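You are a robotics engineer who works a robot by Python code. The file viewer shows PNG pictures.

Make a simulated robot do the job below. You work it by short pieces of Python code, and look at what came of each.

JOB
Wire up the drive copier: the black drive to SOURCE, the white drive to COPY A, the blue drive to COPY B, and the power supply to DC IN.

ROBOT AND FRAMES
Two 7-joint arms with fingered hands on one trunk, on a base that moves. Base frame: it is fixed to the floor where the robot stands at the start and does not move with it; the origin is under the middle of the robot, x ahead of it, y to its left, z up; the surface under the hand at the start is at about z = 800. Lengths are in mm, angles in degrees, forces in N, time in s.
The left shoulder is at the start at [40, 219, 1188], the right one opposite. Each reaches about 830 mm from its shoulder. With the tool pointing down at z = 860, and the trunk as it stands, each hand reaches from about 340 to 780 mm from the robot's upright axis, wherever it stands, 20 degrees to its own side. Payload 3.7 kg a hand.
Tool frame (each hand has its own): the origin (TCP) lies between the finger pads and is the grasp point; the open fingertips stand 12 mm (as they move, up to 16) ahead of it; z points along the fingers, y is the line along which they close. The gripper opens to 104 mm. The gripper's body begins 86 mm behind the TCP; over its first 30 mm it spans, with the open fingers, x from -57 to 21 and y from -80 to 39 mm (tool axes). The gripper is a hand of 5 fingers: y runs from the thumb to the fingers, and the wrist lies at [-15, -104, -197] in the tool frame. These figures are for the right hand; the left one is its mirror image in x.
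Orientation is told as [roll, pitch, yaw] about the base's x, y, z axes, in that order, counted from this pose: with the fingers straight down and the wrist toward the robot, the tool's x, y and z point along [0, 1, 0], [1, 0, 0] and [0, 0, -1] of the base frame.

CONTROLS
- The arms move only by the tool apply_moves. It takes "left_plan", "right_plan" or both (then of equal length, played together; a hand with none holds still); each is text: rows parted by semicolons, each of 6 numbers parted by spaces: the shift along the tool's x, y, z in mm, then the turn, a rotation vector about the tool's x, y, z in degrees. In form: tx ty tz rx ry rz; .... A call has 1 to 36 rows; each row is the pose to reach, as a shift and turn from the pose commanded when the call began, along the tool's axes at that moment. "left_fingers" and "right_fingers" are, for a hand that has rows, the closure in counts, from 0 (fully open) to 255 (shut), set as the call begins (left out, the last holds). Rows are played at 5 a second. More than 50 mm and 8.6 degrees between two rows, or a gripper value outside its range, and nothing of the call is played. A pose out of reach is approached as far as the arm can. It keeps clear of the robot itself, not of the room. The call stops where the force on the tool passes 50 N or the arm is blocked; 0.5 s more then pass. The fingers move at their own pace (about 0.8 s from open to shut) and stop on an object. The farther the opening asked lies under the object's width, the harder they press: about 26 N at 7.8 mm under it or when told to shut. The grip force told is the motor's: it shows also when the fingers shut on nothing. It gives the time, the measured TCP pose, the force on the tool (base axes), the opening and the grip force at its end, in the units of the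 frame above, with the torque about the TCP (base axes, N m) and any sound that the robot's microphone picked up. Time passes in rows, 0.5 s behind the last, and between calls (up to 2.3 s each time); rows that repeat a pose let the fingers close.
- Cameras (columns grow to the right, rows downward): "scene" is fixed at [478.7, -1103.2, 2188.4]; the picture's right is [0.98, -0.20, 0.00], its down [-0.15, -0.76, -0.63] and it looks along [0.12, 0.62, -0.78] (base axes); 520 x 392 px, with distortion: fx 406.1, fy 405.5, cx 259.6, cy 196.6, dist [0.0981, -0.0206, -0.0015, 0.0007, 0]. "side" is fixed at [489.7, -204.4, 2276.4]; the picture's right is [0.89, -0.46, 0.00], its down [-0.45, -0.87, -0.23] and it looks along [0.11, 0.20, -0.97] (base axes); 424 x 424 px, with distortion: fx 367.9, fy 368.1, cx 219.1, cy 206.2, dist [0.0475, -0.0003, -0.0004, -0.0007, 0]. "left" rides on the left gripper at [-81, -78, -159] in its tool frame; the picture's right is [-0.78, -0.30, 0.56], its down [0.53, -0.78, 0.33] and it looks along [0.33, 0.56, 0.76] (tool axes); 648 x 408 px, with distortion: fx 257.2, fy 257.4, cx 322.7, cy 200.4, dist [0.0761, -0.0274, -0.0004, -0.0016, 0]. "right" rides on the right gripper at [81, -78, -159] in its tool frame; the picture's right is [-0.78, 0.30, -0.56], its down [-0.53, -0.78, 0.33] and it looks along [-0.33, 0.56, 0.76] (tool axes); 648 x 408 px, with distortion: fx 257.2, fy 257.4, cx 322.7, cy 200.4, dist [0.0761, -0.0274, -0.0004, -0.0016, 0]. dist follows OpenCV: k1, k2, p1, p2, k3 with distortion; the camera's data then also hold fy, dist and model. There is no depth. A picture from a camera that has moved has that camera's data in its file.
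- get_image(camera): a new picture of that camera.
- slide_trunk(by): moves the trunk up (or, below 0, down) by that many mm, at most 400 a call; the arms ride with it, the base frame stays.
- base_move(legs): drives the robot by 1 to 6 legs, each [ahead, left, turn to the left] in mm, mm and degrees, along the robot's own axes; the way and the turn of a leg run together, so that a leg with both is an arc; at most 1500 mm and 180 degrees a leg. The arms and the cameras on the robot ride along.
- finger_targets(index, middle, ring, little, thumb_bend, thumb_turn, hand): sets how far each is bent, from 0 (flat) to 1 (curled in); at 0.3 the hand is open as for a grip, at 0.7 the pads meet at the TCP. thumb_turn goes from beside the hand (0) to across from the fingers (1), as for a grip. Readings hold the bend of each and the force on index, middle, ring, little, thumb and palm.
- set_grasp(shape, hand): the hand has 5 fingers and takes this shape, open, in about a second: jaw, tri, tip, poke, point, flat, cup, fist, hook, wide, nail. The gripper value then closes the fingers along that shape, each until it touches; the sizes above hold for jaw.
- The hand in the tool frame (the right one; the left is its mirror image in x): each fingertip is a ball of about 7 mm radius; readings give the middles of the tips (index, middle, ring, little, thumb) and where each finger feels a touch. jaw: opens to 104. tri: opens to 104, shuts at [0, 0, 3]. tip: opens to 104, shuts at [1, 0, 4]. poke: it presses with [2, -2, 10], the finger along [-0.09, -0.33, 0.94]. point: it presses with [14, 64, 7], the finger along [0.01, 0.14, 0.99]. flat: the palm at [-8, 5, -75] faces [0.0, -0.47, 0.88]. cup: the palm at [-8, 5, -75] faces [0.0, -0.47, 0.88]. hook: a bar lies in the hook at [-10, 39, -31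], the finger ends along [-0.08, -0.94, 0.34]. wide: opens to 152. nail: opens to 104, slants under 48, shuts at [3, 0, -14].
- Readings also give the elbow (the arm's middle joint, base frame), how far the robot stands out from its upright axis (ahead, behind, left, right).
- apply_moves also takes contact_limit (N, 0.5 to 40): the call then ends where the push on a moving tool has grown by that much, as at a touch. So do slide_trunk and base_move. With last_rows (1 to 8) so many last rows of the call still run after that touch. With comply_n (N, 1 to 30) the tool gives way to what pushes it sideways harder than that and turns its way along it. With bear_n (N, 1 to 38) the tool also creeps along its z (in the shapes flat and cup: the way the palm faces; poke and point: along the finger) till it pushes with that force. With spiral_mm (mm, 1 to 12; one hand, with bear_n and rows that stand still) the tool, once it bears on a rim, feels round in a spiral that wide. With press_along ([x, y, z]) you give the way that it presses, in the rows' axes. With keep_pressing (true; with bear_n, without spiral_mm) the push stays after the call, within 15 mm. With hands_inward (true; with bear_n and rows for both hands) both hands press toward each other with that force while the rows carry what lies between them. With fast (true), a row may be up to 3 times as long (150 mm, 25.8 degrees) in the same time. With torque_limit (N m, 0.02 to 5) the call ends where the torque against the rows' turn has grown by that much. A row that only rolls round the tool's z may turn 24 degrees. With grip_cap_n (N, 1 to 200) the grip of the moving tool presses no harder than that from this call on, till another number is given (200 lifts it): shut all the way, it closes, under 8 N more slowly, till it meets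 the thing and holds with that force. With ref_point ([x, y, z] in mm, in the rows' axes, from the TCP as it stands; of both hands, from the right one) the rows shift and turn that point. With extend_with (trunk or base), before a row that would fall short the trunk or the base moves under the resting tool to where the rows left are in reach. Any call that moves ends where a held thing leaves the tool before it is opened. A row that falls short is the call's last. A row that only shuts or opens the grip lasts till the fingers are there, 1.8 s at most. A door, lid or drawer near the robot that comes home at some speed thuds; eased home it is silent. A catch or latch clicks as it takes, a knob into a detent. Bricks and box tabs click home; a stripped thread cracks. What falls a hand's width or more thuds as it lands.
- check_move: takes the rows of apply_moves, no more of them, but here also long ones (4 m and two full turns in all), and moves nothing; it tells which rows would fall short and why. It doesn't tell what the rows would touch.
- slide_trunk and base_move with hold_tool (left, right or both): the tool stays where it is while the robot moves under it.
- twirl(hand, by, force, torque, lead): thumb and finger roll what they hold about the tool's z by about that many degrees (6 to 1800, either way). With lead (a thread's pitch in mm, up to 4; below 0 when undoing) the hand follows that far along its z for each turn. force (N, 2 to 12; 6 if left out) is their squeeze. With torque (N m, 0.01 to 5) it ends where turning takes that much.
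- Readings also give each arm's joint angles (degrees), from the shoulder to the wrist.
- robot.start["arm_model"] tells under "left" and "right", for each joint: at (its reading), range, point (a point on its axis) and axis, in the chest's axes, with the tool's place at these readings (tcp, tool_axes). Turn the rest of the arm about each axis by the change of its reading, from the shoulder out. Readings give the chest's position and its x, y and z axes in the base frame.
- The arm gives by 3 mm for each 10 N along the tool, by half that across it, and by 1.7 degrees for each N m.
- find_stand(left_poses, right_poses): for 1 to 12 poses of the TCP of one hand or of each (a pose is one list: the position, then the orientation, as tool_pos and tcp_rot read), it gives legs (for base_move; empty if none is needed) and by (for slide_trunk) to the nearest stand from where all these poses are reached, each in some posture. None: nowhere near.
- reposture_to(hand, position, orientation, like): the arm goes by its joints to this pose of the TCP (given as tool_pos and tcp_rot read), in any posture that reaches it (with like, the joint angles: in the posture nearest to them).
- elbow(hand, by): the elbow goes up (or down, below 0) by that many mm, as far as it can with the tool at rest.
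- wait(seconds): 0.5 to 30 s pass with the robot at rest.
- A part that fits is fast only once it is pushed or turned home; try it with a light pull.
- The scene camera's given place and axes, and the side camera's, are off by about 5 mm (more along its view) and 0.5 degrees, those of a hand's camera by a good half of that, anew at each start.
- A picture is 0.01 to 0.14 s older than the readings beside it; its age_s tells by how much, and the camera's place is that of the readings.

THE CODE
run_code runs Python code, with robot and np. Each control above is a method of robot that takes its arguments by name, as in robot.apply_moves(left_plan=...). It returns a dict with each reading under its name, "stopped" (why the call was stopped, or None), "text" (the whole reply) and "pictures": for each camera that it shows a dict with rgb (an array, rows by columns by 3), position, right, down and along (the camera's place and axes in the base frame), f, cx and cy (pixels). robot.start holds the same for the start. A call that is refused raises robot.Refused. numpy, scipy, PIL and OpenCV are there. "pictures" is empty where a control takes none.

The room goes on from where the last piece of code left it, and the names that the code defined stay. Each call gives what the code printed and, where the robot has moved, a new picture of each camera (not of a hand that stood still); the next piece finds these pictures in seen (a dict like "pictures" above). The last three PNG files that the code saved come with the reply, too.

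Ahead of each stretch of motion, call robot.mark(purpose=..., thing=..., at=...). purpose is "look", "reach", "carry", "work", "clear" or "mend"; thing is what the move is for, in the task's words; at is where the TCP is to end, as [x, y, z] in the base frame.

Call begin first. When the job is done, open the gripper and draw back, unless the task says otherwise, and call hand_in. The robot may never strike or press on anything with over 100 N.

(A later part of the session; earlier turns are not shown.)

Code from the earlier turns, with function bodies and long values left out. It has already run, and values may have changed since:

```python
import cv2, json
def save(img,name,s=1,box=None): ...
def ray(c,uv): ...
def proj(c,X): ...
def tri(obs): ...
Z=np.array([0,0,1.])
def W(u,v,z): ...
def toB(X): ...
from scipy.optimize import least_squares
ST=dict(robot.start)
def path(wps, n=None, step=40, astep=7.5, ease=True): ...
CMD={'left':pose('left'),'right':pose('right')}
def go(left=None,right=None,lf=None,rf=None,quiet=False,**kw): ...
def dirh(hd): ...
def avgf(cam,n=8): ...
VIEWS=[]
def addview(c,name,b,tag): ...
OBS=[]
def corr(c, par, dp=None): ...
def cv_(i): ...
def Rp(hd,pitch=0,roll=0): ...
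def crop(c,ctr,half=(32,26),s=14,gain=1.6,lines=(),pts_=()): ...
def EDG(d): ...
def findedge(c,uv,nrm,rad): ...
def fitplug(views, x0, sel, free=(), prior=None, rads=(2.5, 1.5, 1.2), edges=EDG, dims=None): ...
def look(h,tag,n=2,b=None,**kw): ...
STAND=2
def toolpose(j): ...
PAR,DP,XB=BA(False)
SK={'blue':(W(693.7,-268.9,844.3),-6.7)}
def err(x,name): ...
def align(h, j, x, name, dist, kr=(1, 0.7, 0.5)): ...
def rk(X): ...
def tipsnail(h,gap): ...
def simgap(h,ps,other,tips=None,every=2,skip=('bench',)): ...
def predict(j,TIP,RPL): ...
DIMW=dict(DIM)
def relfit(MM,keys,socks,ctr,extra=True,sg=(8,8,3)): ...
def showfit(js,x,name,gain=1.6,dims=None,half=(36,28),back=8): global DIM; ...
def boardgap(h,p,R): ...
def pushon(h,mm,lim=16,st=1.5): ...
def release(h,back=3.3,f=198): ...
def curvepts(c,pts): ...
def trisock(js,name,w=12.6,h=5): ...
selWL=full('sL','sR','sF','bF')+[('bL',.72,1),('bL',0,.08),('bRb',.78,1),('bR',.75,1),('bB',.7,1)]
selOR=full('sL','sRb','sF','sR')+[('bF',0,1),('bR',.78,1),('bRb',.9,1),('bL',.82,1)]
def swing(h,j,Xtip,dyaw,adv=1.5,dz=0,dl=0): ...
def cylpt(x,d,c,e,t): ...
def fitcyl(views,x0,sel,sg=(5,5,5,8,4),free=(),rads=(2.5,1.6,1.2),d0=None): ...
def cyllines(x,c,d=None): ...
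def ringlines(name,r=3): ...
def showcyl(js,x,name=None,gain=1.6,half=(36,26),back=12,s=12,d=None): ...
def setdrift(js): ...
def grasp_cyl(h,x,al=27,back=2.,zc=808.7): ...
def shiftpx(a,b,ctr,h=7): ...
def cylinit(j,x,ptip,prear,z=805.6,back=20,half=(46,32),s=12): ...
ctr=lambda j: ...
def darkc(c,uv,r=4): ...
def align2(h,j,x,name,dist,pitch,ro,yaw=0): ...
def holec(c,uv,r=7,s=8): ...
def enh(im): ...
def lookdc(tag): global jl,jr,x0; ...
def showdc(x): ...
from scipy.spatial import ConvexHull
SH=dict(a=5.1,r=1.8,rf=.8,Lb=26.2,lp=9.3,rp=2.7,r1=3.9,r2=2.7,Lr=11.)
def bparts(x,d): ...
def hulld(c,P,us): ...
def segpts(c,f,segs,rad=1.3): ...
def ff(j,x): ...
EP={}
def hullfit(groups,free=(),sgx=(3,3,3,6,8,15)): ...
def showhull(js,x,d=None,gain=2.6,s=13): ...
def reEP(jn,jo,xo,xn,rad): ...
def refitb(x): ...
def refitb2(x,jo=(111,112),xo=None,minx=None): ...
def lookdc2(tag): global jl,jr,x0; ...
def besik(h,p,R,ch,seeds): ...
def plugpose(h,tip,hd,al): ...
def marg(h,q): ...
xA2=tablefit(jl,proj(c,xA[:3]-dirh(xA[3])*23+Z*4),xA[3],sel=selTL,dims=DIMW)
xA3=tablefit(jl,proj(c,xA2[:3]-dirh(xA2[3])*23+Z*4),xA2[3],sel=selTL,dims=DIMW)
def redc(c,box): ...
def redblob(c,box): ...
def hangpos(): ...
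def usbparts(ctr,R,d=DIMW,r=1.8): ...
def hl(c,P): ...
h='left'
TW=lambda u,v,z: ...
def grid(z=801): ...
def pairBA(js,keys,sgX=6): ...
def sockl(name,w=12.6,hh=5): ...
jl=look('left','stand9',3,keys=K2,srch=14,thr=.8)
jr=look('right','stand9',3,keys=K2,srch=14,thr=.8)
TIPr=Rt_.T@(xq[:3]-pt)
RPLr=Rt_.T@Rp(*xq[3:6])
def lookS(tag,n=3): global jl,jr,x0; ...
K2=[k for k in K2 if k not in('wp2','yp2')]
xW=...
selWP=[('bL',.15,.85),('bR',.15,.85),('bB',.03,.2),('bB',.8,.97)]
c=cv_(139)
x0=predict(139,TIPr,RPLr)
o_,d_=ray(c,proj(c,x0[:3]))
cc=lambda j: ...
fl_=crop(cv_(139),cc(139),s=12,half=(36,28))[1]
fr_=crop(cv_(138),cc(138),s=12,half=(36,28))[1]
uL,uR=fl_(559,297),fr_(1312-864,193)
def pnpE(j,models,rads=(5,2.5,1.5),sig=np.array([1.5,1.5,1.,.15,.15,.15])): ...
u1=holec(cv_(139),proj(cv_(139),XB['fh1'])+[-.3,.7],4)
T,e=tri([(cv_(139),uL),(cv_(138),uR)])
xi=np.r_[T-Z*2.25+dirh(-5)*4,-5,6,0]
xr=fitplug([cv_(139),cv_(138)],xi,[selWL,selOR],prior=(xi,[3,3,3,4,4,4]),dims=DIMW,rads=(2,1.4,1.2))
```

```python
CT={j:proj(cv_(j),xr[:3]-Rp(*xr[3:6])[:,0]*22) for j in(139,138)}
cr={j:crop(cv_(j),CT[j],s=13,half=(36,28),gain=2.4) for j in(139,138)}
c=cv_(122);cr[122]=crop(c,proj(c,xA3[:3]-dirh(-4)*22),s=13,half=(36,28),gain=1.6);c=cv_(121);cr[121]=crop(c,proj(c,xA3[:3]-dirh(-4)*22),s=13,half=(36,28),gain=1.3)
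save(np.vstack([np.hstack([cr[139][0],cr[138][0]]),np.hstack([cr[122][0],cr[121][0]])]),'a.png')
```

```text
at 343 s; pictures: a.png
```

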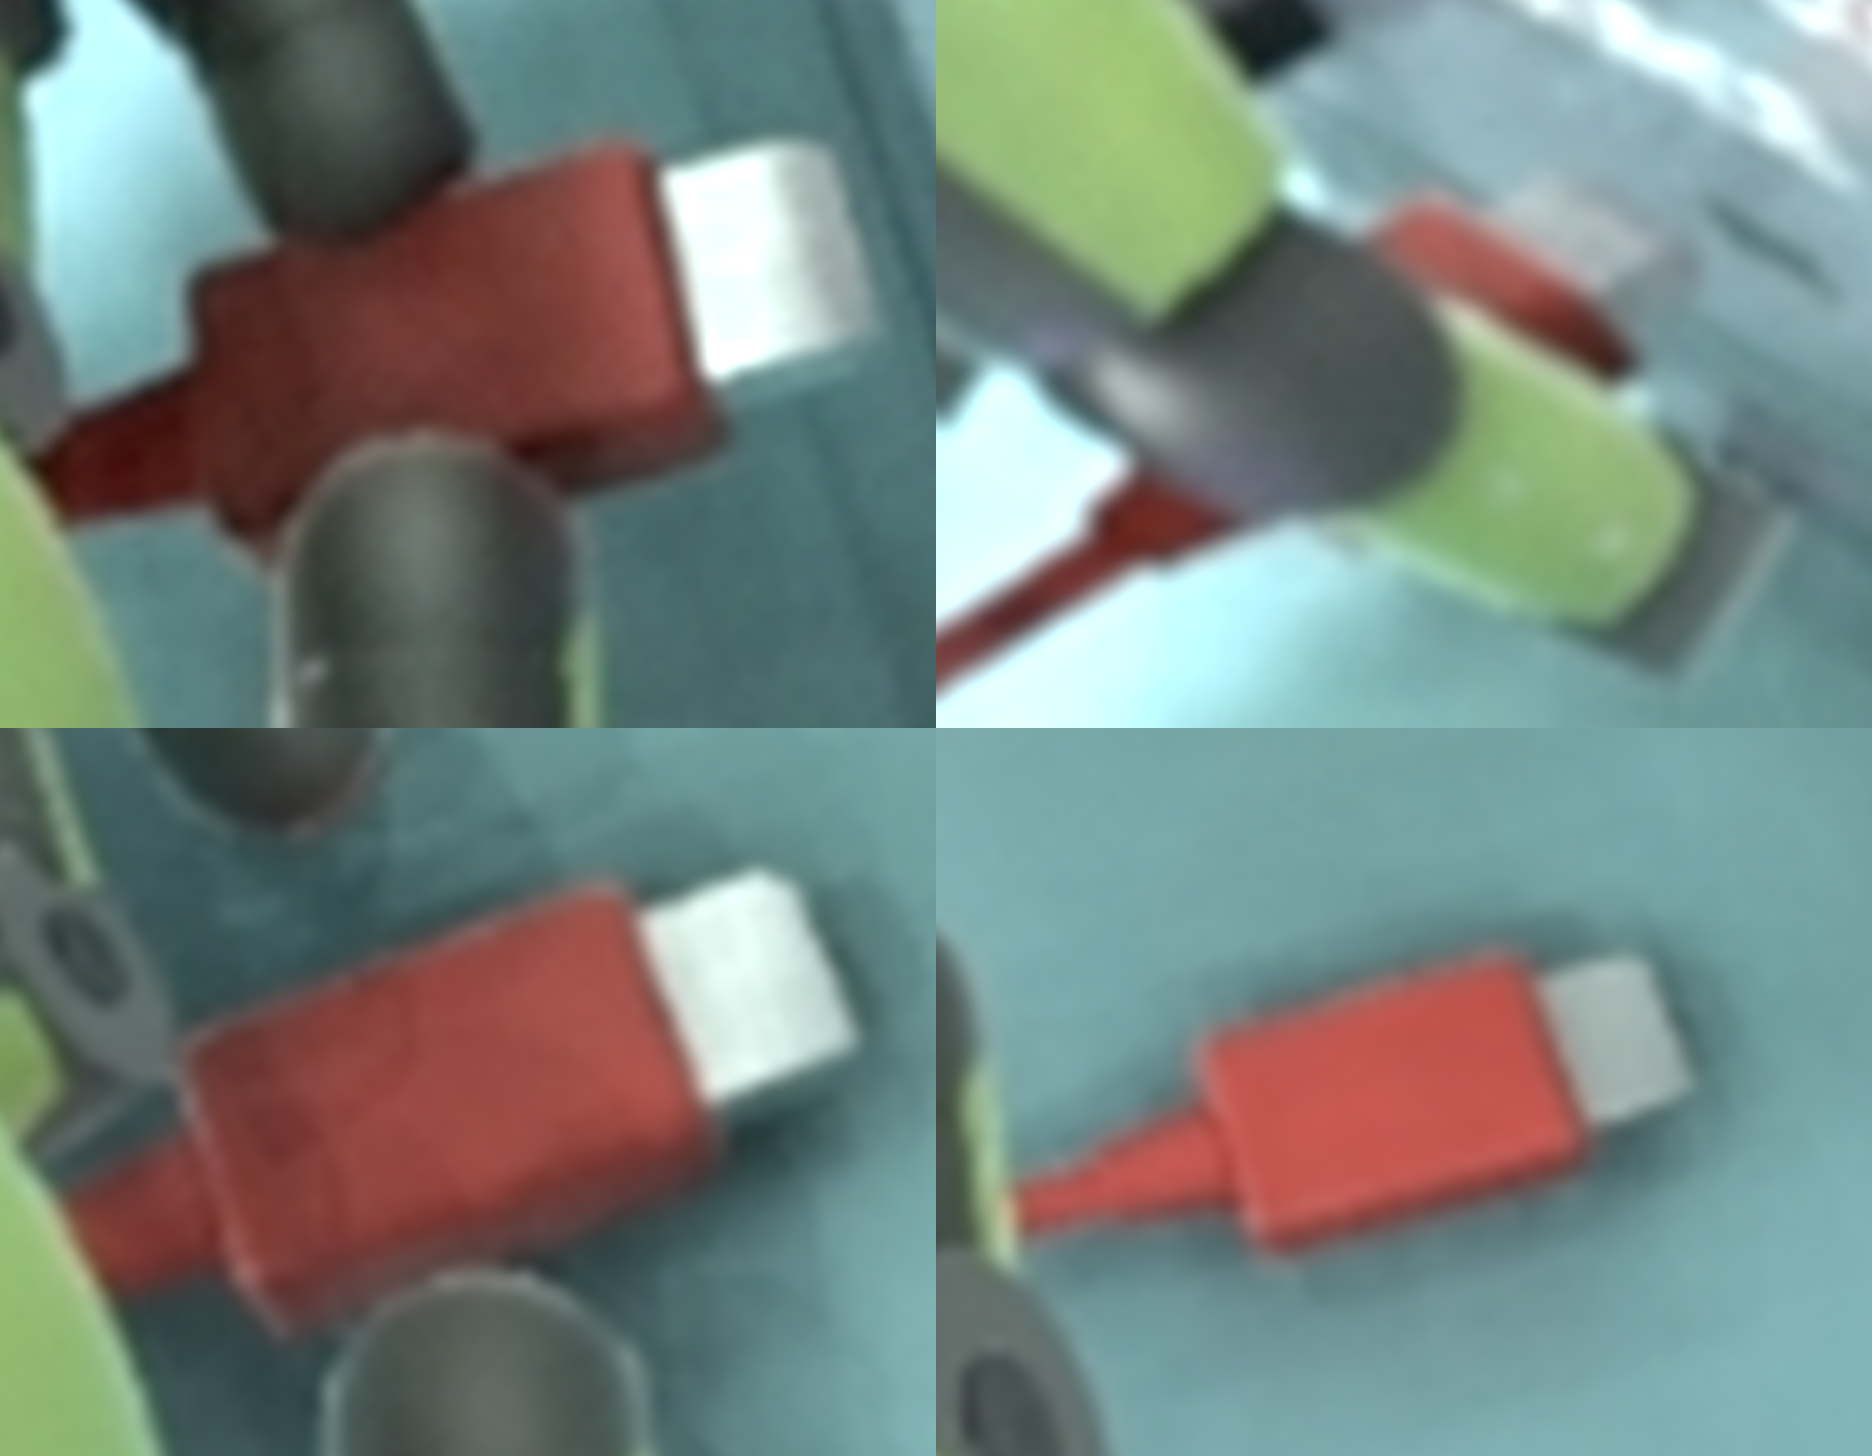

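```python
SU=dict(L=27.,Wd=16.3,H=8.5,r=1.6,rf=.8,sl=9.6,sw=12.2,ch=.7,r1=3.5,r2=2.4,Lr=12.)
def uparts(x,d):
    R=Rp(x[3],x[4],x[5]);th=np.linspace(0,2*np.pi,24,endpoint=False)
    circ=lambda s,r:np.c_[np.full(24,-s),r*np.cos(th),r*np.sin(th)]
    def sq(s,w,hh,r):
        t=np.linspace(0,np.pi/2,4);return np.vstack([np.c_[np.full(4,-s),sy*(w-r+r*np.cos(t)),sz*(hh-r+r*np.sin(t))] for sy in(-1,1) for sz in(-1,1)])
    sl,L,w,hh,r,rf=d['sl'],d['L'],d['Wd']/2,d['H']/2,abs(d['r']),d['rf'];rr=max(r-rf,.05);ch=d['ch']
    P=dict(s=np.vstack([sq(0,d['sw']/2-ch,2.25-ch,.1),sq(ch*1.5,d['sw']/2,2.25,.2),sq(sl,d['sw']/2,2.25,.2)]),b=np.vstack([sq(sl,w-rf,hh-rf,rr),sq(sl+rf,w,hh,r),sq(sl+L-rf,w,hh,r),sq(sl+L,w-rf,hh-rf,rr)]),r=np.vstack([circ(sl+L,d['r1']),circ(sl+L+d['Lr'],d['r2'])]))
    return {k:v@R.T+x[:3] for k,v in P.items()}
bparts_barrel=bparts;SH_barrel=dict(SH);bparts=uparts;SH=SU
EP[139]=segpts(cv_(139),cr[139][1],[('b',(205,272),(268,250)),('b',(480,182),(600,140)),('b',(718,410),(725,435)),('b',(590,492),(710,455)),('b',(190,300),(192,345)),('b',(220,530),(262,560)),('s',(675,170),(770,143)),('s',(838,175),(872,300)),('r',(70,432),(180,378)),('r',(80,522),(195,507))])
EP[138]=segpts(cv_(138),cr[138][1],[('b',(440,228),(475,202)),('b',(500,197),(540,218)),('b',(672,322),(700,358)),('s',(565,205),(600,180)),('s',(640,185),(725,235)),('s',(745,255),(760,275)),('s',(700,318),(750,290)),('r',(162,508),(192,472)),('r',(245,562),(310,532))],rad=1.)
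EP[122]=segpts(cv_(122),cr[122][1],[('b',(200,305),(590,152)),('b',(180,340),(195,385)),('b',(230,520),(275,590)),('b',(300,605),(350,585)),('b',(590,490),(700,440)),('b',(715,395),(722,420)),('s',(655,182),(745,145)),('s',(800,170),(852,290)),('r',(75,480),(175,420)),('r',(125,570),(205,548))])
EP[121]=segpts(cv_(121),cr[121][1],[('b',(275,305),(560,225)),('b',(262,340),(272,372)),('b',(305,470),(325,515)),('b',(360,527),(635,445)),('s',(615,243),(685,228)),('s',(718,250),(755,345)),('r',(140,452),(255,395)),('r',(160,492),(290,465))])
def hullfit(groups,free=(),sgx=(3,3,3,6,8,15),verbose=True):
    n=len(groups);q0=np.r_[np.concatenate([g[1] for g in groups]),[SH[k] for k in free]];sg=np.r_[np.concatenate([g[2] if len(g)>2 else sgx for g in groups]),[.7]*len(free)];cs={j:cv_(j) for g in groups for j in g[0]}
    def f(dq):
        q=q0+dq;d={**SH,**dict(zip(free,q[6*n:]))};o=[]
        for i,g in enumerate(groups):
            P=bparts(q[6*i:6*i+6],d)
            for j in g[0]: o+=[hulld(cs[j],P[k],us)/.35 for k,us in EP[j].items()]
        return np.r_[np.concatenate(o),dq/sg]
    s=least_squares(f,np.zeros(len(q0)),loss='soft_l1');s=least_squares(f,s.x,loss='cauchy');q=q0+s.x;sd=np.sqrt(np.diag(np.linalg.inv(s.jac.T@s.jac)))
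    if verbose:
        print('rms',np.sqrt(np.mean(s.fun[:-len(q)]**2)).round(2),{k:round(float(v),2) for k,v in zip(free,q[6*n:])})
        for i in range(n): err(q[6*i:6*i+6],'now');print('   sd',sd[6*i:6*i+6].round(2))
    return [q[6*i:6*i+6] for i in range(n)],{**SH,**dict(zip(free,q[6*n:]))}
tb=(3,3,.15,4,.1,.1)
xs,SUn=hullfit([((139,138),xr,(5,5,5,8,10,8)),((122,),xA3,tb),((121,),xA2,tb)],free=('L','Wd','H','r','sl','sw','r1','r2'))
def showhull(js,x,d=None,gain=2.4,s=13,name='now'):
    ims=[]
    for j in js:
        c=cv_(j);L=[]
        for k,P in bparts(x,d or SH).items():
            v=ConvexHull(proj(c,P).reshape(-1,2)).vertices;L+=[(P[a],P[b],(255,255,255) if k=='b' else (255,0,0)) for a,b in zip(v,np.roll(v,1))]
        im,f=crop(c,proj(c,x[:3]-Rp(x[3],x[4])[:,0]*18),s=s,half=(36,28),gain=gain,lines=L+(sockl(name) if name else []));o=f(0,0)
        for us in EP.get(j,{}).values():
            for u in us: cv2.circle(im,tuple(int(v) for v in((u-o)*s)),2,(255,255,0),-1)
        ims.append(im)
    return np.hstack(ims)
save(np.vstack([showhull((139,138),xs[0],SUn),np.hstack([showhull((122,),xs[1],SUn,1.5,name=None),showhull((121,),xs[2],SUn,1.3,name=None)])]),'a.png')
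```

```text
rms 1.53 {'L': 27.5, 'Wd': 16.9, 'H': 8.88, 'r': 1.27, 'sl': 9.48, 'sw': 12.48, 'r1': 3.88, 'r2': 2.17}
now along -8.71 left -2.26 up 7.10  dyaw -1.7 pitch 1.9 roll -13.4
   sd [0.1 0.2 0.4 0.5 0.8 2.2]
now along 121.46 left 684.56 up -40.40  dyaw -1.3 pitch -0.0 roll -0.0
   sd [0.1 0.2 0.2 0.3 0.1 0.1]
now along 121.02 left 684.94 up -40.46  dyaw -1.0 pitch -0.0 roll 0.0
   sd [0.2 0.2 0.1 0.4 0.1 0.1]
at 343 s; pictures: a.png
```

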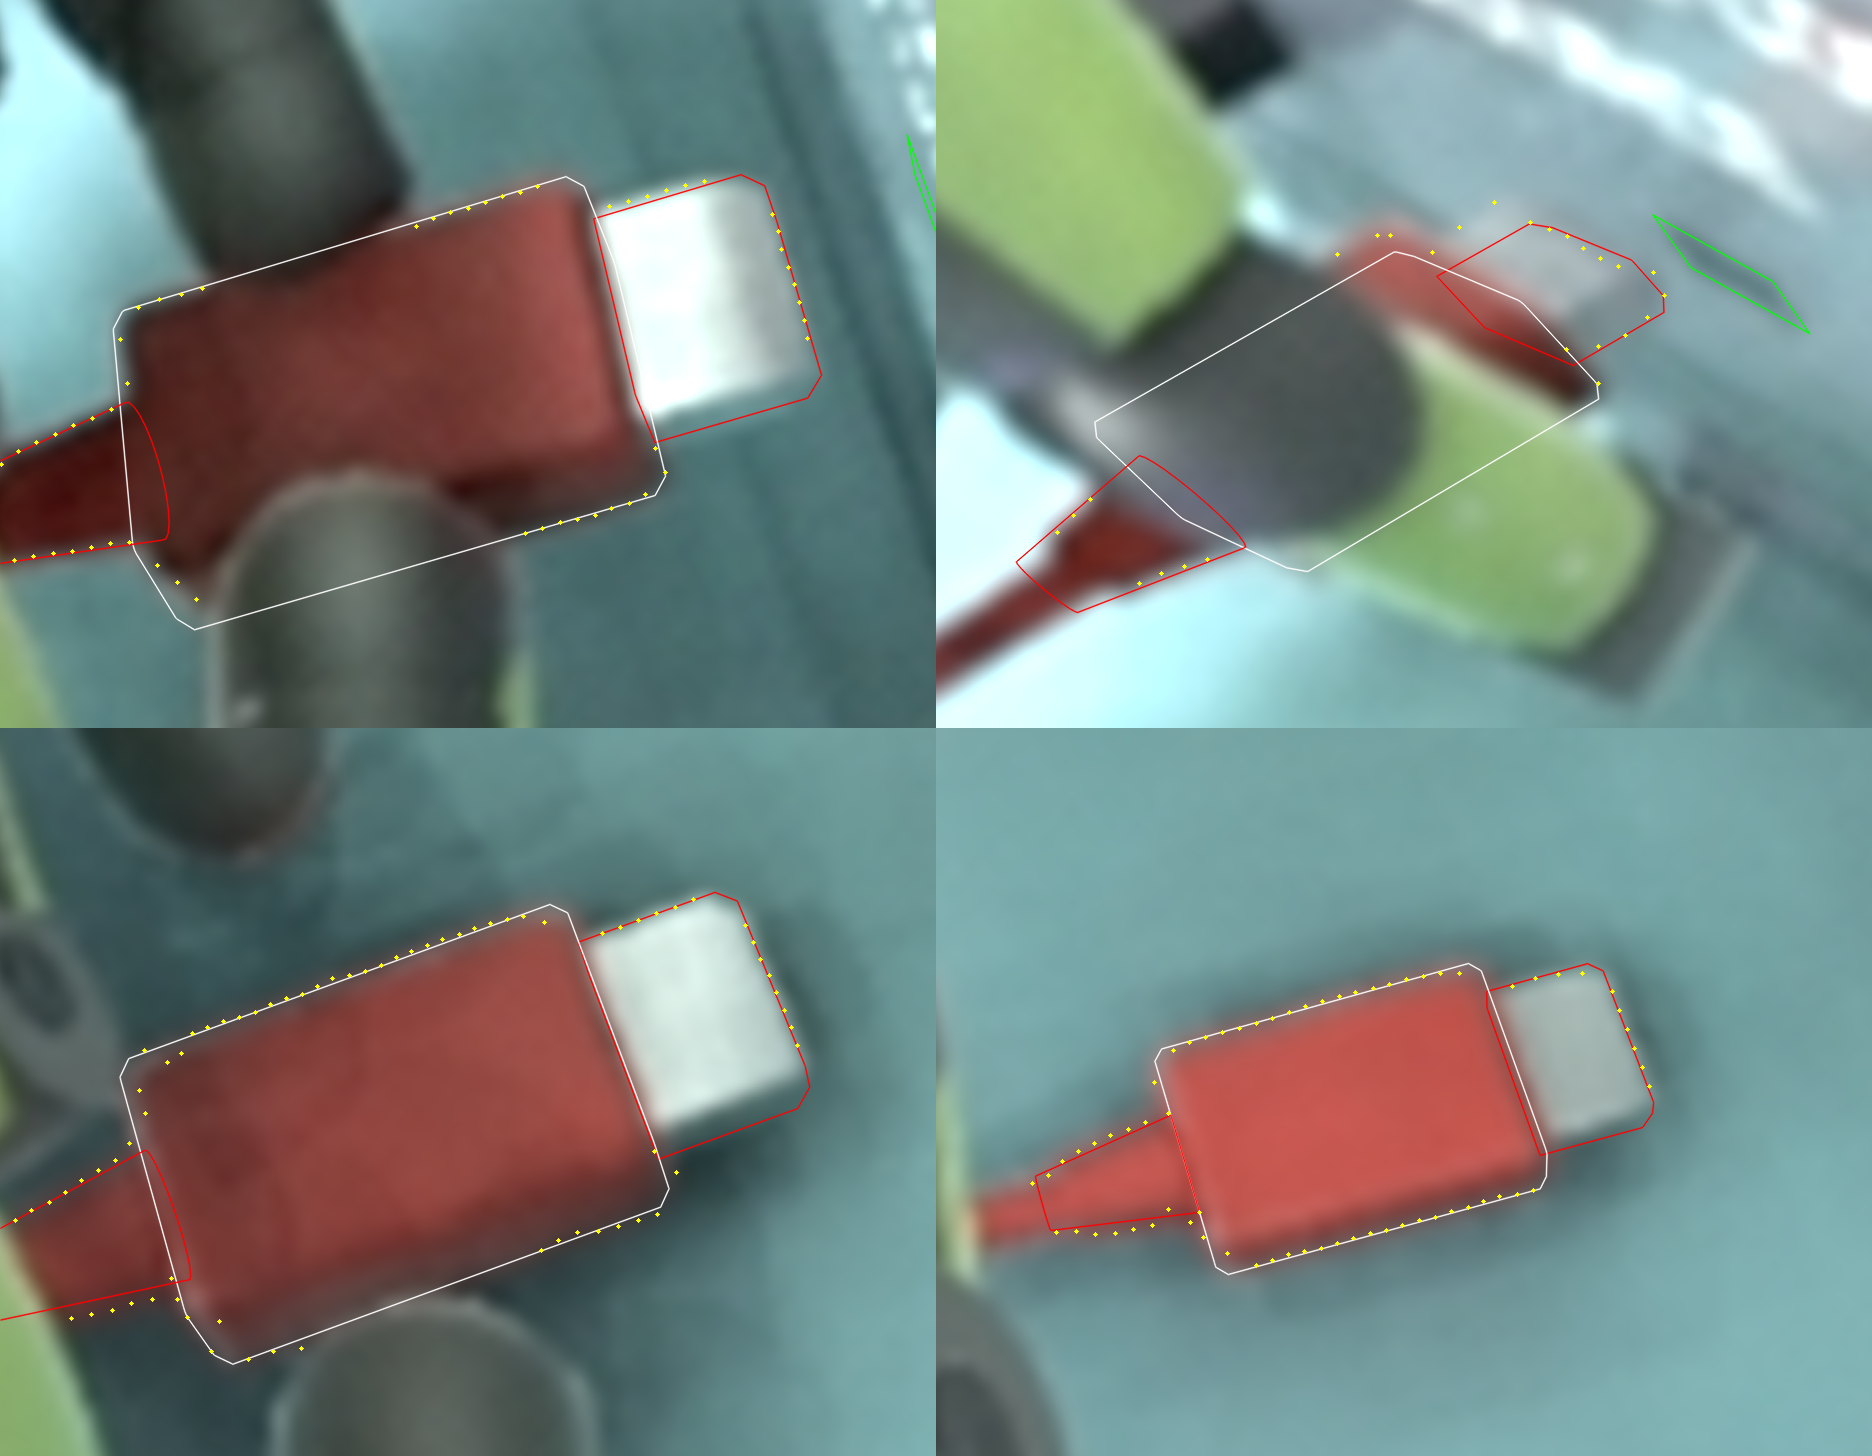

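```python
EP[138]=segpts(cv_(138),cr[138][1],[('b',(440,228),(475,202)),('b',(500,197),(540,218)),('b',(672,322),(700,358)),('s',(565,205),(600,180)),('s',(640,185),(725,235)),('s',(745,255),(760,275)),('s',(700,318),(750,290)),('r',(162,508),(192,472)),('r',(245,562),(310,532)),('r',(153,522),(156,516)),('r',(218,567),(228,568))],rad=.8)
def hullfit2(js,x,sgx=(5,5,5,8,12,8),sgc=(.7,.4,.3),d=None,loss='soft_l1',verbose=True):
    d=d or SH;cs=[cv_(j) for j in js]
    def f(dq):
        P=bparts(x+dq[:6],d);o=[];off=Rp(SK['now'][1])@dq[6:9]
        for i,j in enumerate(js): o+=[hulld(cs[i],P[k]+(off if i==0 else 0),us)/.35 for k,us in EP[j].items()]
        return np.r_[np.concatenate(o),dq/np.r_[sgx,sgc]]
    s=least_squares(f,np.zeros(9),loss=loss,f_scale=1.5);q=x+s.x[:6]
    if verbose: err(q,'now');print('   cost',round(s.cost,1),'camoff',s.x[6:].round(2),'sd',np.sqrt(np.diag(np.linalg.inv(s.jac.T@s.jac)))[:6].round(2))
    return q,s
for dd_ in(SUn,{**SUn,'L':27.0,'Wd':16.5,'H':8.5,'r':1.5,'r2':2.5,'r1':3.8,'Lr':11.5}):
  for p0,r0 in((2,0),(12,4)):
    xi=xs[0].copy();xi[4]=p0;xi[5]=r0;q,s=hullfit2((139,138),xi,d=dd_)
save(showhull((139,138),q,dd_),'a.png')
```

```text
now along -7.92 left 0.86 up 5.81  dyaw -2.5 pitch 3.7 roll -2.5
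   cost 52.2 camoff [-0.8 -1.9 -1.3] sd [0.3 1.4 1.  0.3 0.5 1.7]
now along -7.92 left 0.90 up 5.79  dyaw -2.5 pitch 3.7 roll -2.3
   cost 52.7 camoff [-0.9 -2.  -1.3] sd [0.3 1.4 1.  0.3 0.5 1.7]
now along -8.69 left -1.54 up 7.63  dyaw -3.1 pitch 4.4 roll -0.0
   cost 43.2 camoff [-0.1 -1.  -0.4] sd [0.2 0.8 0.6 0.3 0.5 1.7]
now along -8.76 left -1.51 up 7.64  dyaw -3.1 pitch 4.4 roll 0.5
   cost 43.5 camoff [-0.1 -1.  -0.4] sd [0.2 0.8 0.6 0.3 0.5 1.8]
at 343 s; pictures: a.png
```

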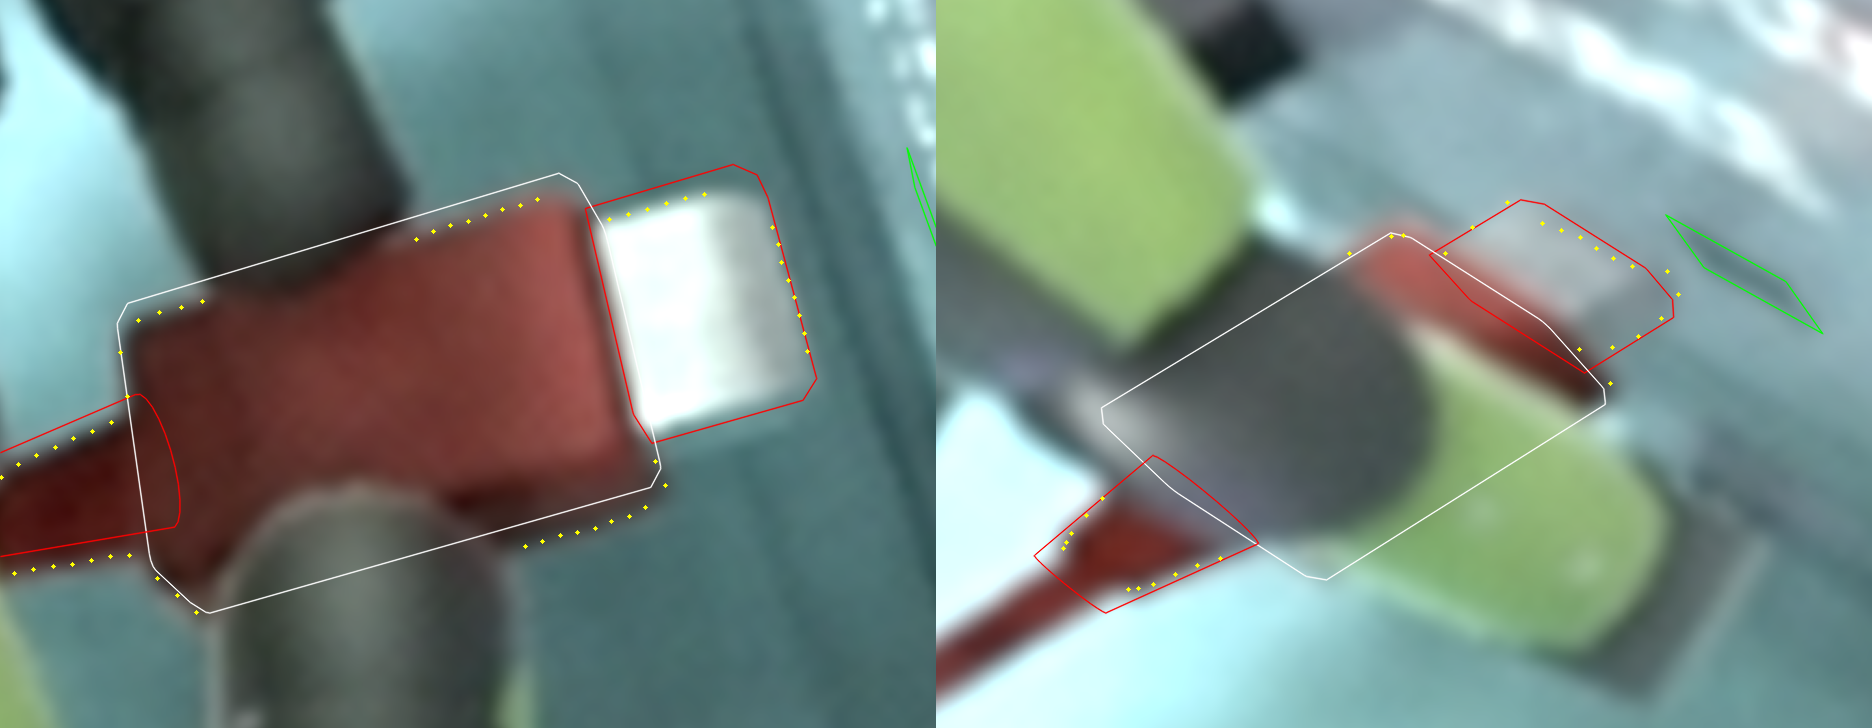

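```python
SH={**SUn,'L':26.7,'Wd':16.3,'H':8.5,'r':1.5,'r2':2.45,'r1':3.7,'Lr':10.,'sl':9.3,'sw':12.3}
q,s=hullfit2((139,138),q,sgc=(.5,.05,.05));xr=q;XREF=q.copy();JREF=(139,138)
pt,Rt_=toolpose(139);TIPr=Rt_.T@(xr[:3]-pt);RPLr=Rt_.T@Rp(*xr[3:6]);print(TIPr)
pa,Ra,da=align(h,139,xr,'now',2.8,kr=(.9,.8,.5));print(toB(pa-CMD[h][0]),boardgap(h,pa,Ra),boardgap(h,pa+da*13,Ra),boardgap(h,pa+da*22,Ra))
p,R=CMD[h];ps=path([(p,R),(pa-da*3,Ra),(pa,Ra)],n=4,ease=False);simgap(h,ps[-1:],None,tipsnail(h,11))
r=go(left=ps,contact_limit=3)
def lookS(tag,n=3):
    global jl,jr,x0
    jr=look('right',tag,n+2,keys=K2,thr=.85);c=avgf('left',n);addview(c,'left',STAND,tag);jl=len(VIEWS)-1;DP[jl]=np.zeros(6)
    pnpE(jl,[(xW,selWP)]);u1=holec(cv_(jl),proj(cv_(jl),XB['fh1']),4)
    if np.linalg.norm(u1[0]-proj(cv_(jl),XB['fh1']))<2.5: OBS.append((jl,'fh1',u1[0]));pnpE(jl,[(xW,selWP)])
    x0=predict(jl,TIPr,RPLr);err(x0,'now')
def refitu(x,rads=(2.2,1.4,1.)):
    for rad in rads:
        reEP(jl,JREF[0],XREF,x,rad);reEP(jr,JREF[1],XREF,x,rad);x,s=hullfit2((jl,jr),x,sgx=(3,3,3,5,5,3),sgc=(.5,.05,.05),verbose=rad==rads[-1])
    return x
lookS('src2');xr=refitu(x0)
def show2(x,gain=2.4):
    im=showhull((jl,jr),x,gain=gain);raw=np.hstack([crop(cv_(j),proj(cv_(j),x[:3]-Rp(x[3],x[4])[:,0]*18),s=13,half=(36,28),gain=gain)[0] for j in(jl,jr)]);save(np.vstack([im,raw]),'a.png')
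show2(xr)
```

```text
now along -9.28 left -3.17 up 8.73  dyaw -2.7 pitch 3.8 roll -0.5
   cost 32.1 camoff [ 0.4 -0.  -0. ] sd [0.2 0.2 0.3 0.3 0.5 1.7]
[-26.9  -4.7  -2.6]
[ 5.8  1.8 -7.4] 11.086039328776229 -0.054161743057105305 -0.13160826806147208
l 0 [650.  35. 834.] [  56.   -2.  -57.   51.    3. -106.  137.] err0 ('board', np.float64(9.4), 36) other None
t 344.0 stopped: None
  left uvz [649.7  34.3 832.6] {'tcp_rot': [-19.2, -1.0, 105.2], 'contact_force': [-0.3, 0.1, -0.5], 'torque': [0.01, 0.02, 0.0], 'finger_gap': 9.1, 'finger_force': 11.5, 'finger forces': [13.3, 0.0, 0.0, 0.1, 13.4, 0.0], 'joint angles': [56.3, -1.8, -58.7, 52.0, 5.3, -106.5, 138.1]}
   ["left joints allow a turn about the tool's z of: [160.0, -40.0]"]
140 src2 right ['s2 0.95', 'a2 0.97', 't2 0.96', 'wd2 1.00', 'bd2 1.00']
  pnp 140 [-0.24  0.96  0.15  0.05 -0.    0.09] {'s2': 0.16, 'a2': 0.06, 't2': 0.32, 'wd2': 0.14, 'bd2': 0.08}
pnpE 141 [-1.9  1.9  0.2  0.1  0.1  0.   0.6] {'bL': -0.05, 'bR': 0.02, 'bB': 0.05} []
pnpE 141 [-2.1  2.1 -0.5  0.   0.1  0.1  0.5] {'bL': -0.04, 'bR': -0.04, 'bB': -0.06} [('fh1', array([ 0.1, -0.1]))]
now along -2.77 left 0.10 up -0.30  dyaw -0.4 pitch 0.7 roll -0.4
now along -3.37 left 1.91 up -0.02  dyaw 4.4 pitch 2.0 roll 4.7
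   cost 70.3 camoff [0.7 0.  0. ] sd [0.2 0.2 0.4 0.4 0.6 2.3]
at 344 s; pictures: scene, left, side, a.png
```

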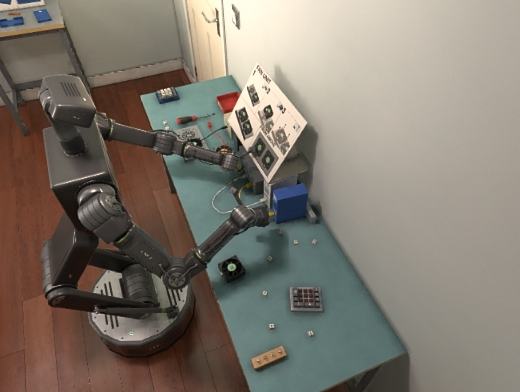

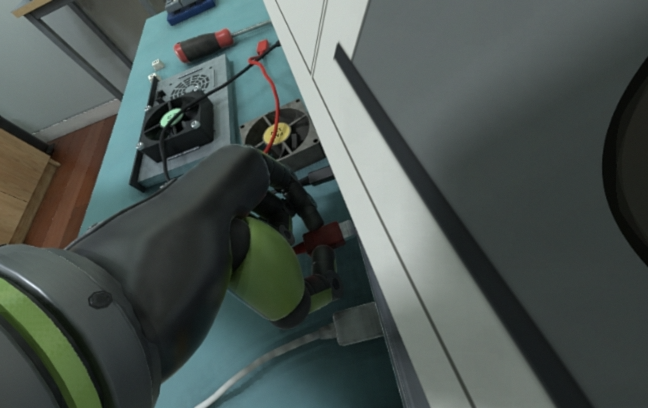

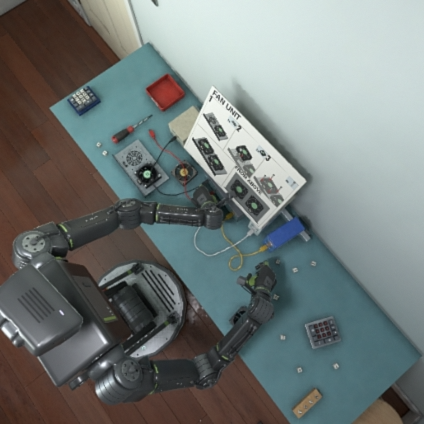

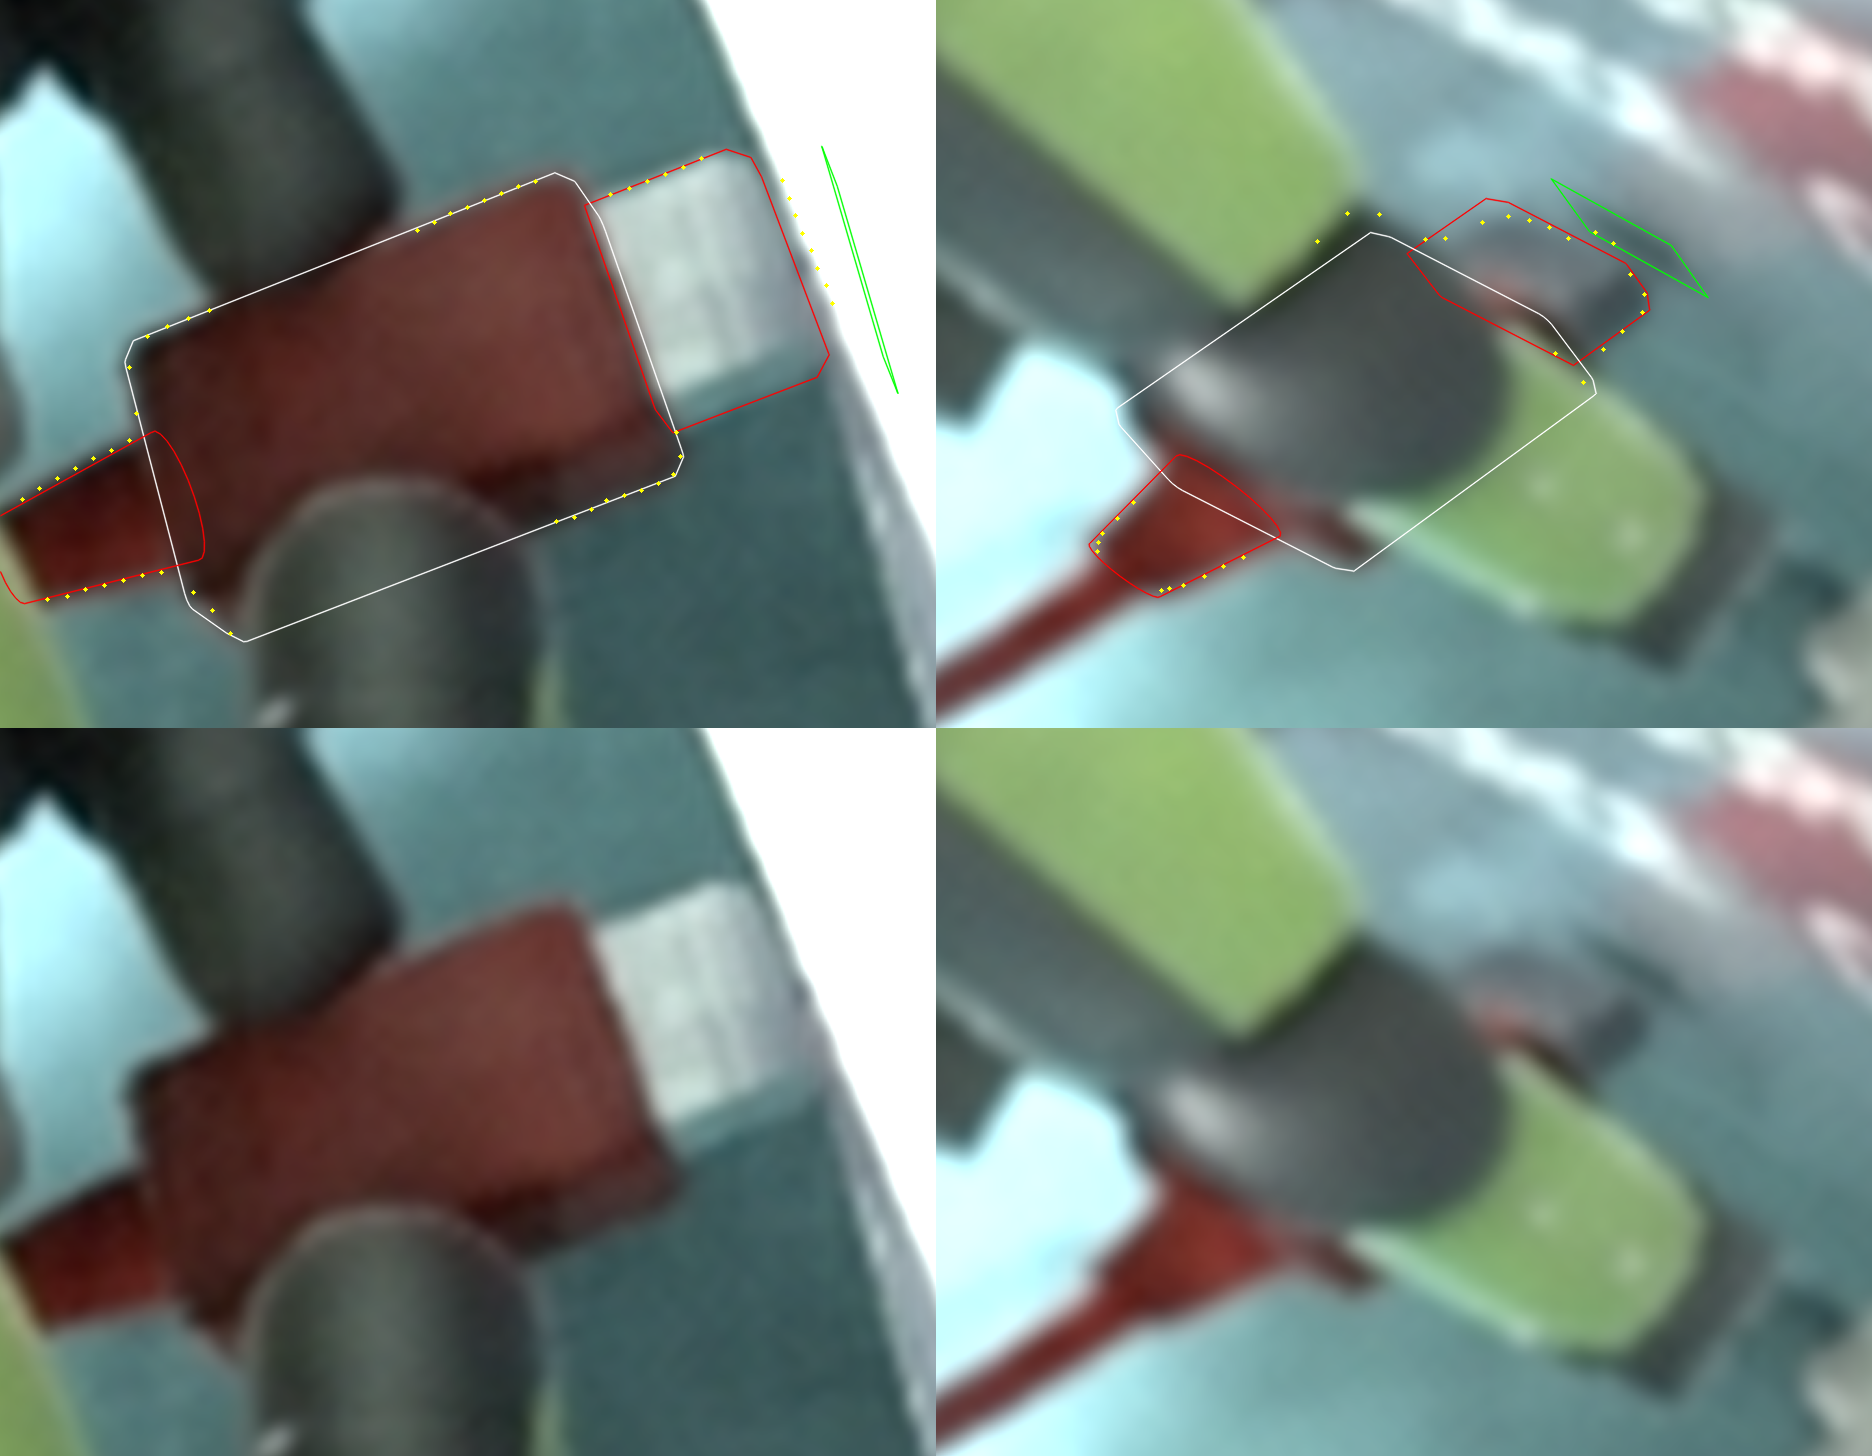

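```python
def fmap(j,x): return crop(cv_(j),proj(cv_(j),x[:3]-Rp(x[3],x[4])[:,0]*18),s=13,half=(36,28))[1]
EP[jl]=segpts(cv_(jl),fmap(jl,xr),[('b',(147,338),(205,312)),('b',(420,230),(535,182)),('b',(560,521),(670,478)),('b',(680,440),(682,457)),('b',(128,365),(136,412)),('b',(195,595),(230,632)),('s',(610,195),(702,158)),('s',(695,425),(805,385)),('r',(22,499),(125,442)),('r',(48,599),(160,572))],rad=1.)
EP[jr]=segpts(cv_(jr),fmap(jr,xr),[('b',(385,548),(420,566)),('s',(540,235),(580,222)),('s',(700,280),(710,297)),('s',(668,348),(705,315)),('r',(165,535),(215,478)),('r',(245,587),(325,548)),('r',(160,545),(163,552))],rad=.9)
for r0 in(0,5): 
    xi=xr.copy();xi[5]=r0;q,s=hullfit2((jl,jr),xi,sgx=(3,3,3,5,5,2),sgc=(.5,.05,.05))
xi[5]=0;xr,s=hullfit2((jl,jr),xi,sgx=(3,3,3,5,5,2),sgc=(.5,.05,.05));show2(xr,3)
print(ST['left_fingertips'],[(proj(cv_(jr),SK['now'][0]+e)-proj(cv_(jr),SK['now'][0])).round(2).tolist() for e in Rp(-3).T])
```

```text
now along -3.13 left 2.50 up -1.13  dyaw 5.2 pitch 0.6 roll -1.2
   cost 10.7 camoff [-0.3  0.   0. ] sd [0.2 0.2 0.3 0.3 0.5 1.3]
now along -3.15 left 2.52 up -1.17  dyaw 5.2 pitch 0.6 roll 0.1
   cost 13.2 camoff [-0.3  0.   0. ] sd [0.2 0.2 0.3 0.3 0.5 1.7]
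now along -3.13 left 2.50 up -1.13  dyaw 5.2 pitch 0.6 roll -1.2
   cost 10.7 camoff [-0.3  0.   0. ] sd [0.2 0.2 0.3 0.3 0.5 1.3]
[[-2.1, 11.2, -12.3], [7.6, -2.0, -60.1], [24.9, -4.8, -66.5], [36.7, -4.7, -70.8], [-2.5, -14.3, -14.3]] [[0.78, -0.44], [-0.73, -0.4], [-0.58, -0.81]]
at 344 s; pictures: a.png
```

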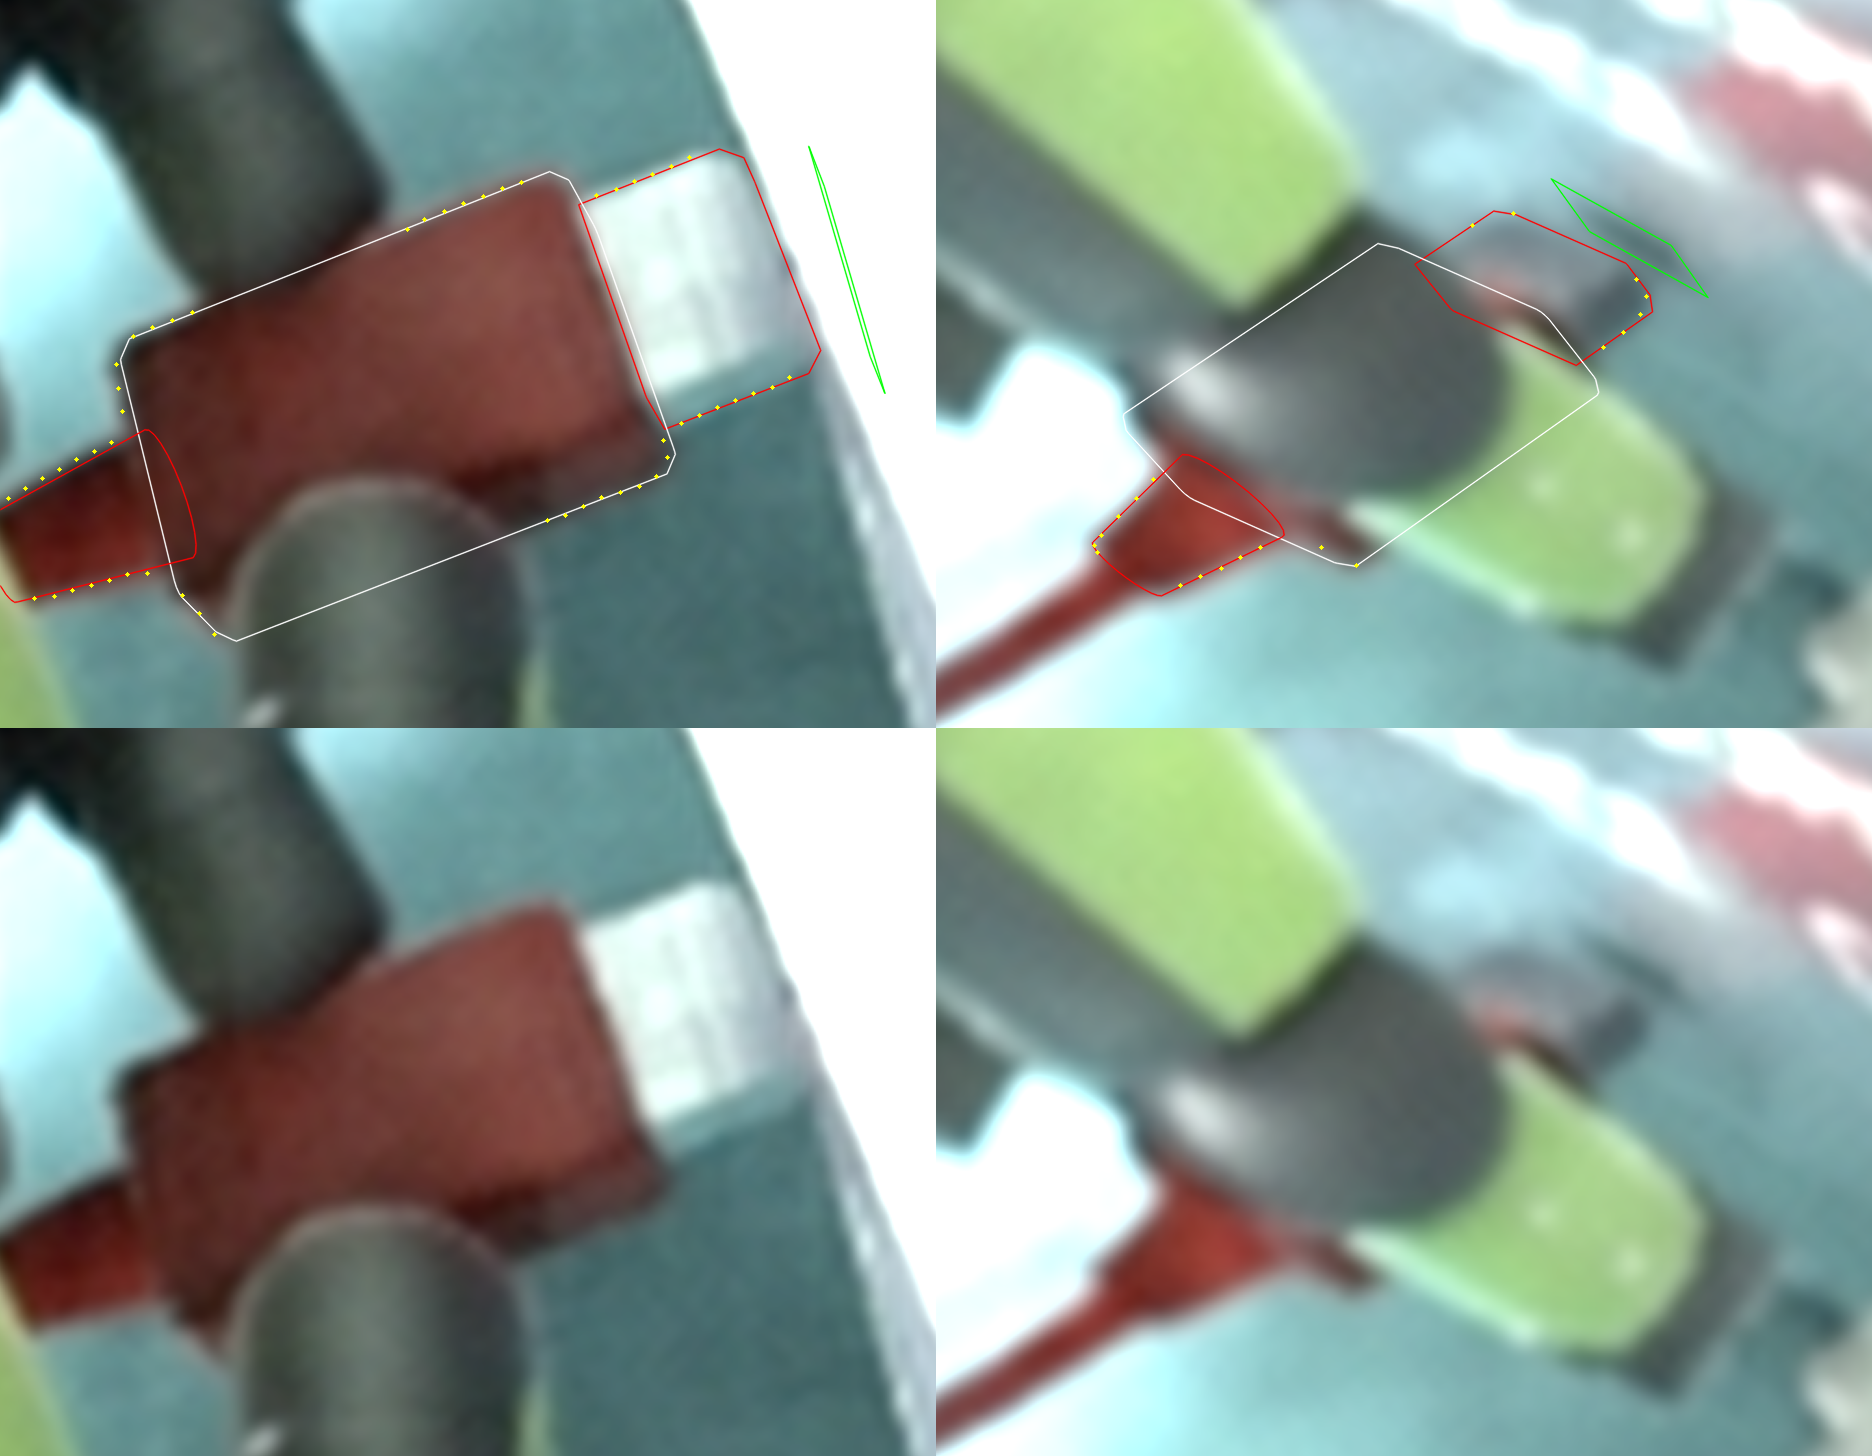

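```python
XREF=xr.copy();JREF=(jl,jr);pt,Rt_=toolpose(jl);TIPr=Rt_.T@(xr[:3]-pt);RPLr=Rt_.T@Rp(*xr[3:6])
pa,Ra,da=align(h,jl,xr,'now',1.7,kr=(.9,0,.5));print(toB(pa-CMD[h][0]),[round(float(boardgap(h,pa+da*s,Ra)),1) for s in(0,6,11.5)])
r=go(left=path([CMD[h],(pa,Ra)],n=2,ease=False),contact_limit=3)
lookS('src3');xr=refitu(x0);show2(xr,3);print(ST['left_fingertips'])
```

```text
[ 1.5 -0.5  1.1] [15.7, 10.5, 5.8]
t 344.9 stopped: None
  left uvz [651.3  33.8 835.4] {'tcp_rot': [-19.3, -1.4, 100.7], 'contact_force': [0.4, 1.0, -0.2], 'torque': [-0.01, 0.01, -0.01], 'finger_gap': 9.1, 'finger_force': 12.0, 'finger forces': [13.4, 0.0, 0.0, 0.0, 13.4, 0.0], 'joint angles': [55.4, 0.3, -59.9, 56.3, 5.0, -105.8, 135.2]}
   ["left joints allow a turn about the tool's z of: [160.0, -40.0]"]
142 src3 right ['s2 0.99', 'a2 0.99', 't2 0.99', 'd2 0.65-', 'wd2 1.00', 'bd2 1.00']
  pnp 142 [-0.33  0.98  0.18  0.07  0.01  0.11] {'s2': 0.21, 'a2': 0.04, 't2': 0.34, 'wd2': 0.15, 'bd2': 0.09}
pnpE 143 [-0.5  2.   0.1  0.1  0.   0.   0.6] {'bL': -0.07, 'bR': -0.03, 'bB': -0.01} []
pnpE 143 [-0.7  2.2 -0.5 -0.   0.   0.   0.6] {'bL': -0.08, 'bR': -0.02, 'bB': -0.0} [('fh1', array([-0. , -0.1]))]
now along -2.36 left 0.02 up -0.35  dyaw 0.5 pitch 0.6 roll -0.6
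now along -2.76 left 0.03 up -0.36  dyaw 0.4 pitch 0.6 roll -1.4
   cost 13.7 camoff [ 0.2 -0.   0. ] sd [0.2 0.2 0.3 0.3 0.5 1.4]
[[-2.1, 11.2, -12.3], [7.6, -2.0, -60.1], [24.9, -4.8, -66.5], [36.7, -4.7, -70.8], [-2.5, -14.3, -14.3]]
at 345 s; pictures: scene, left, side, a.png
```

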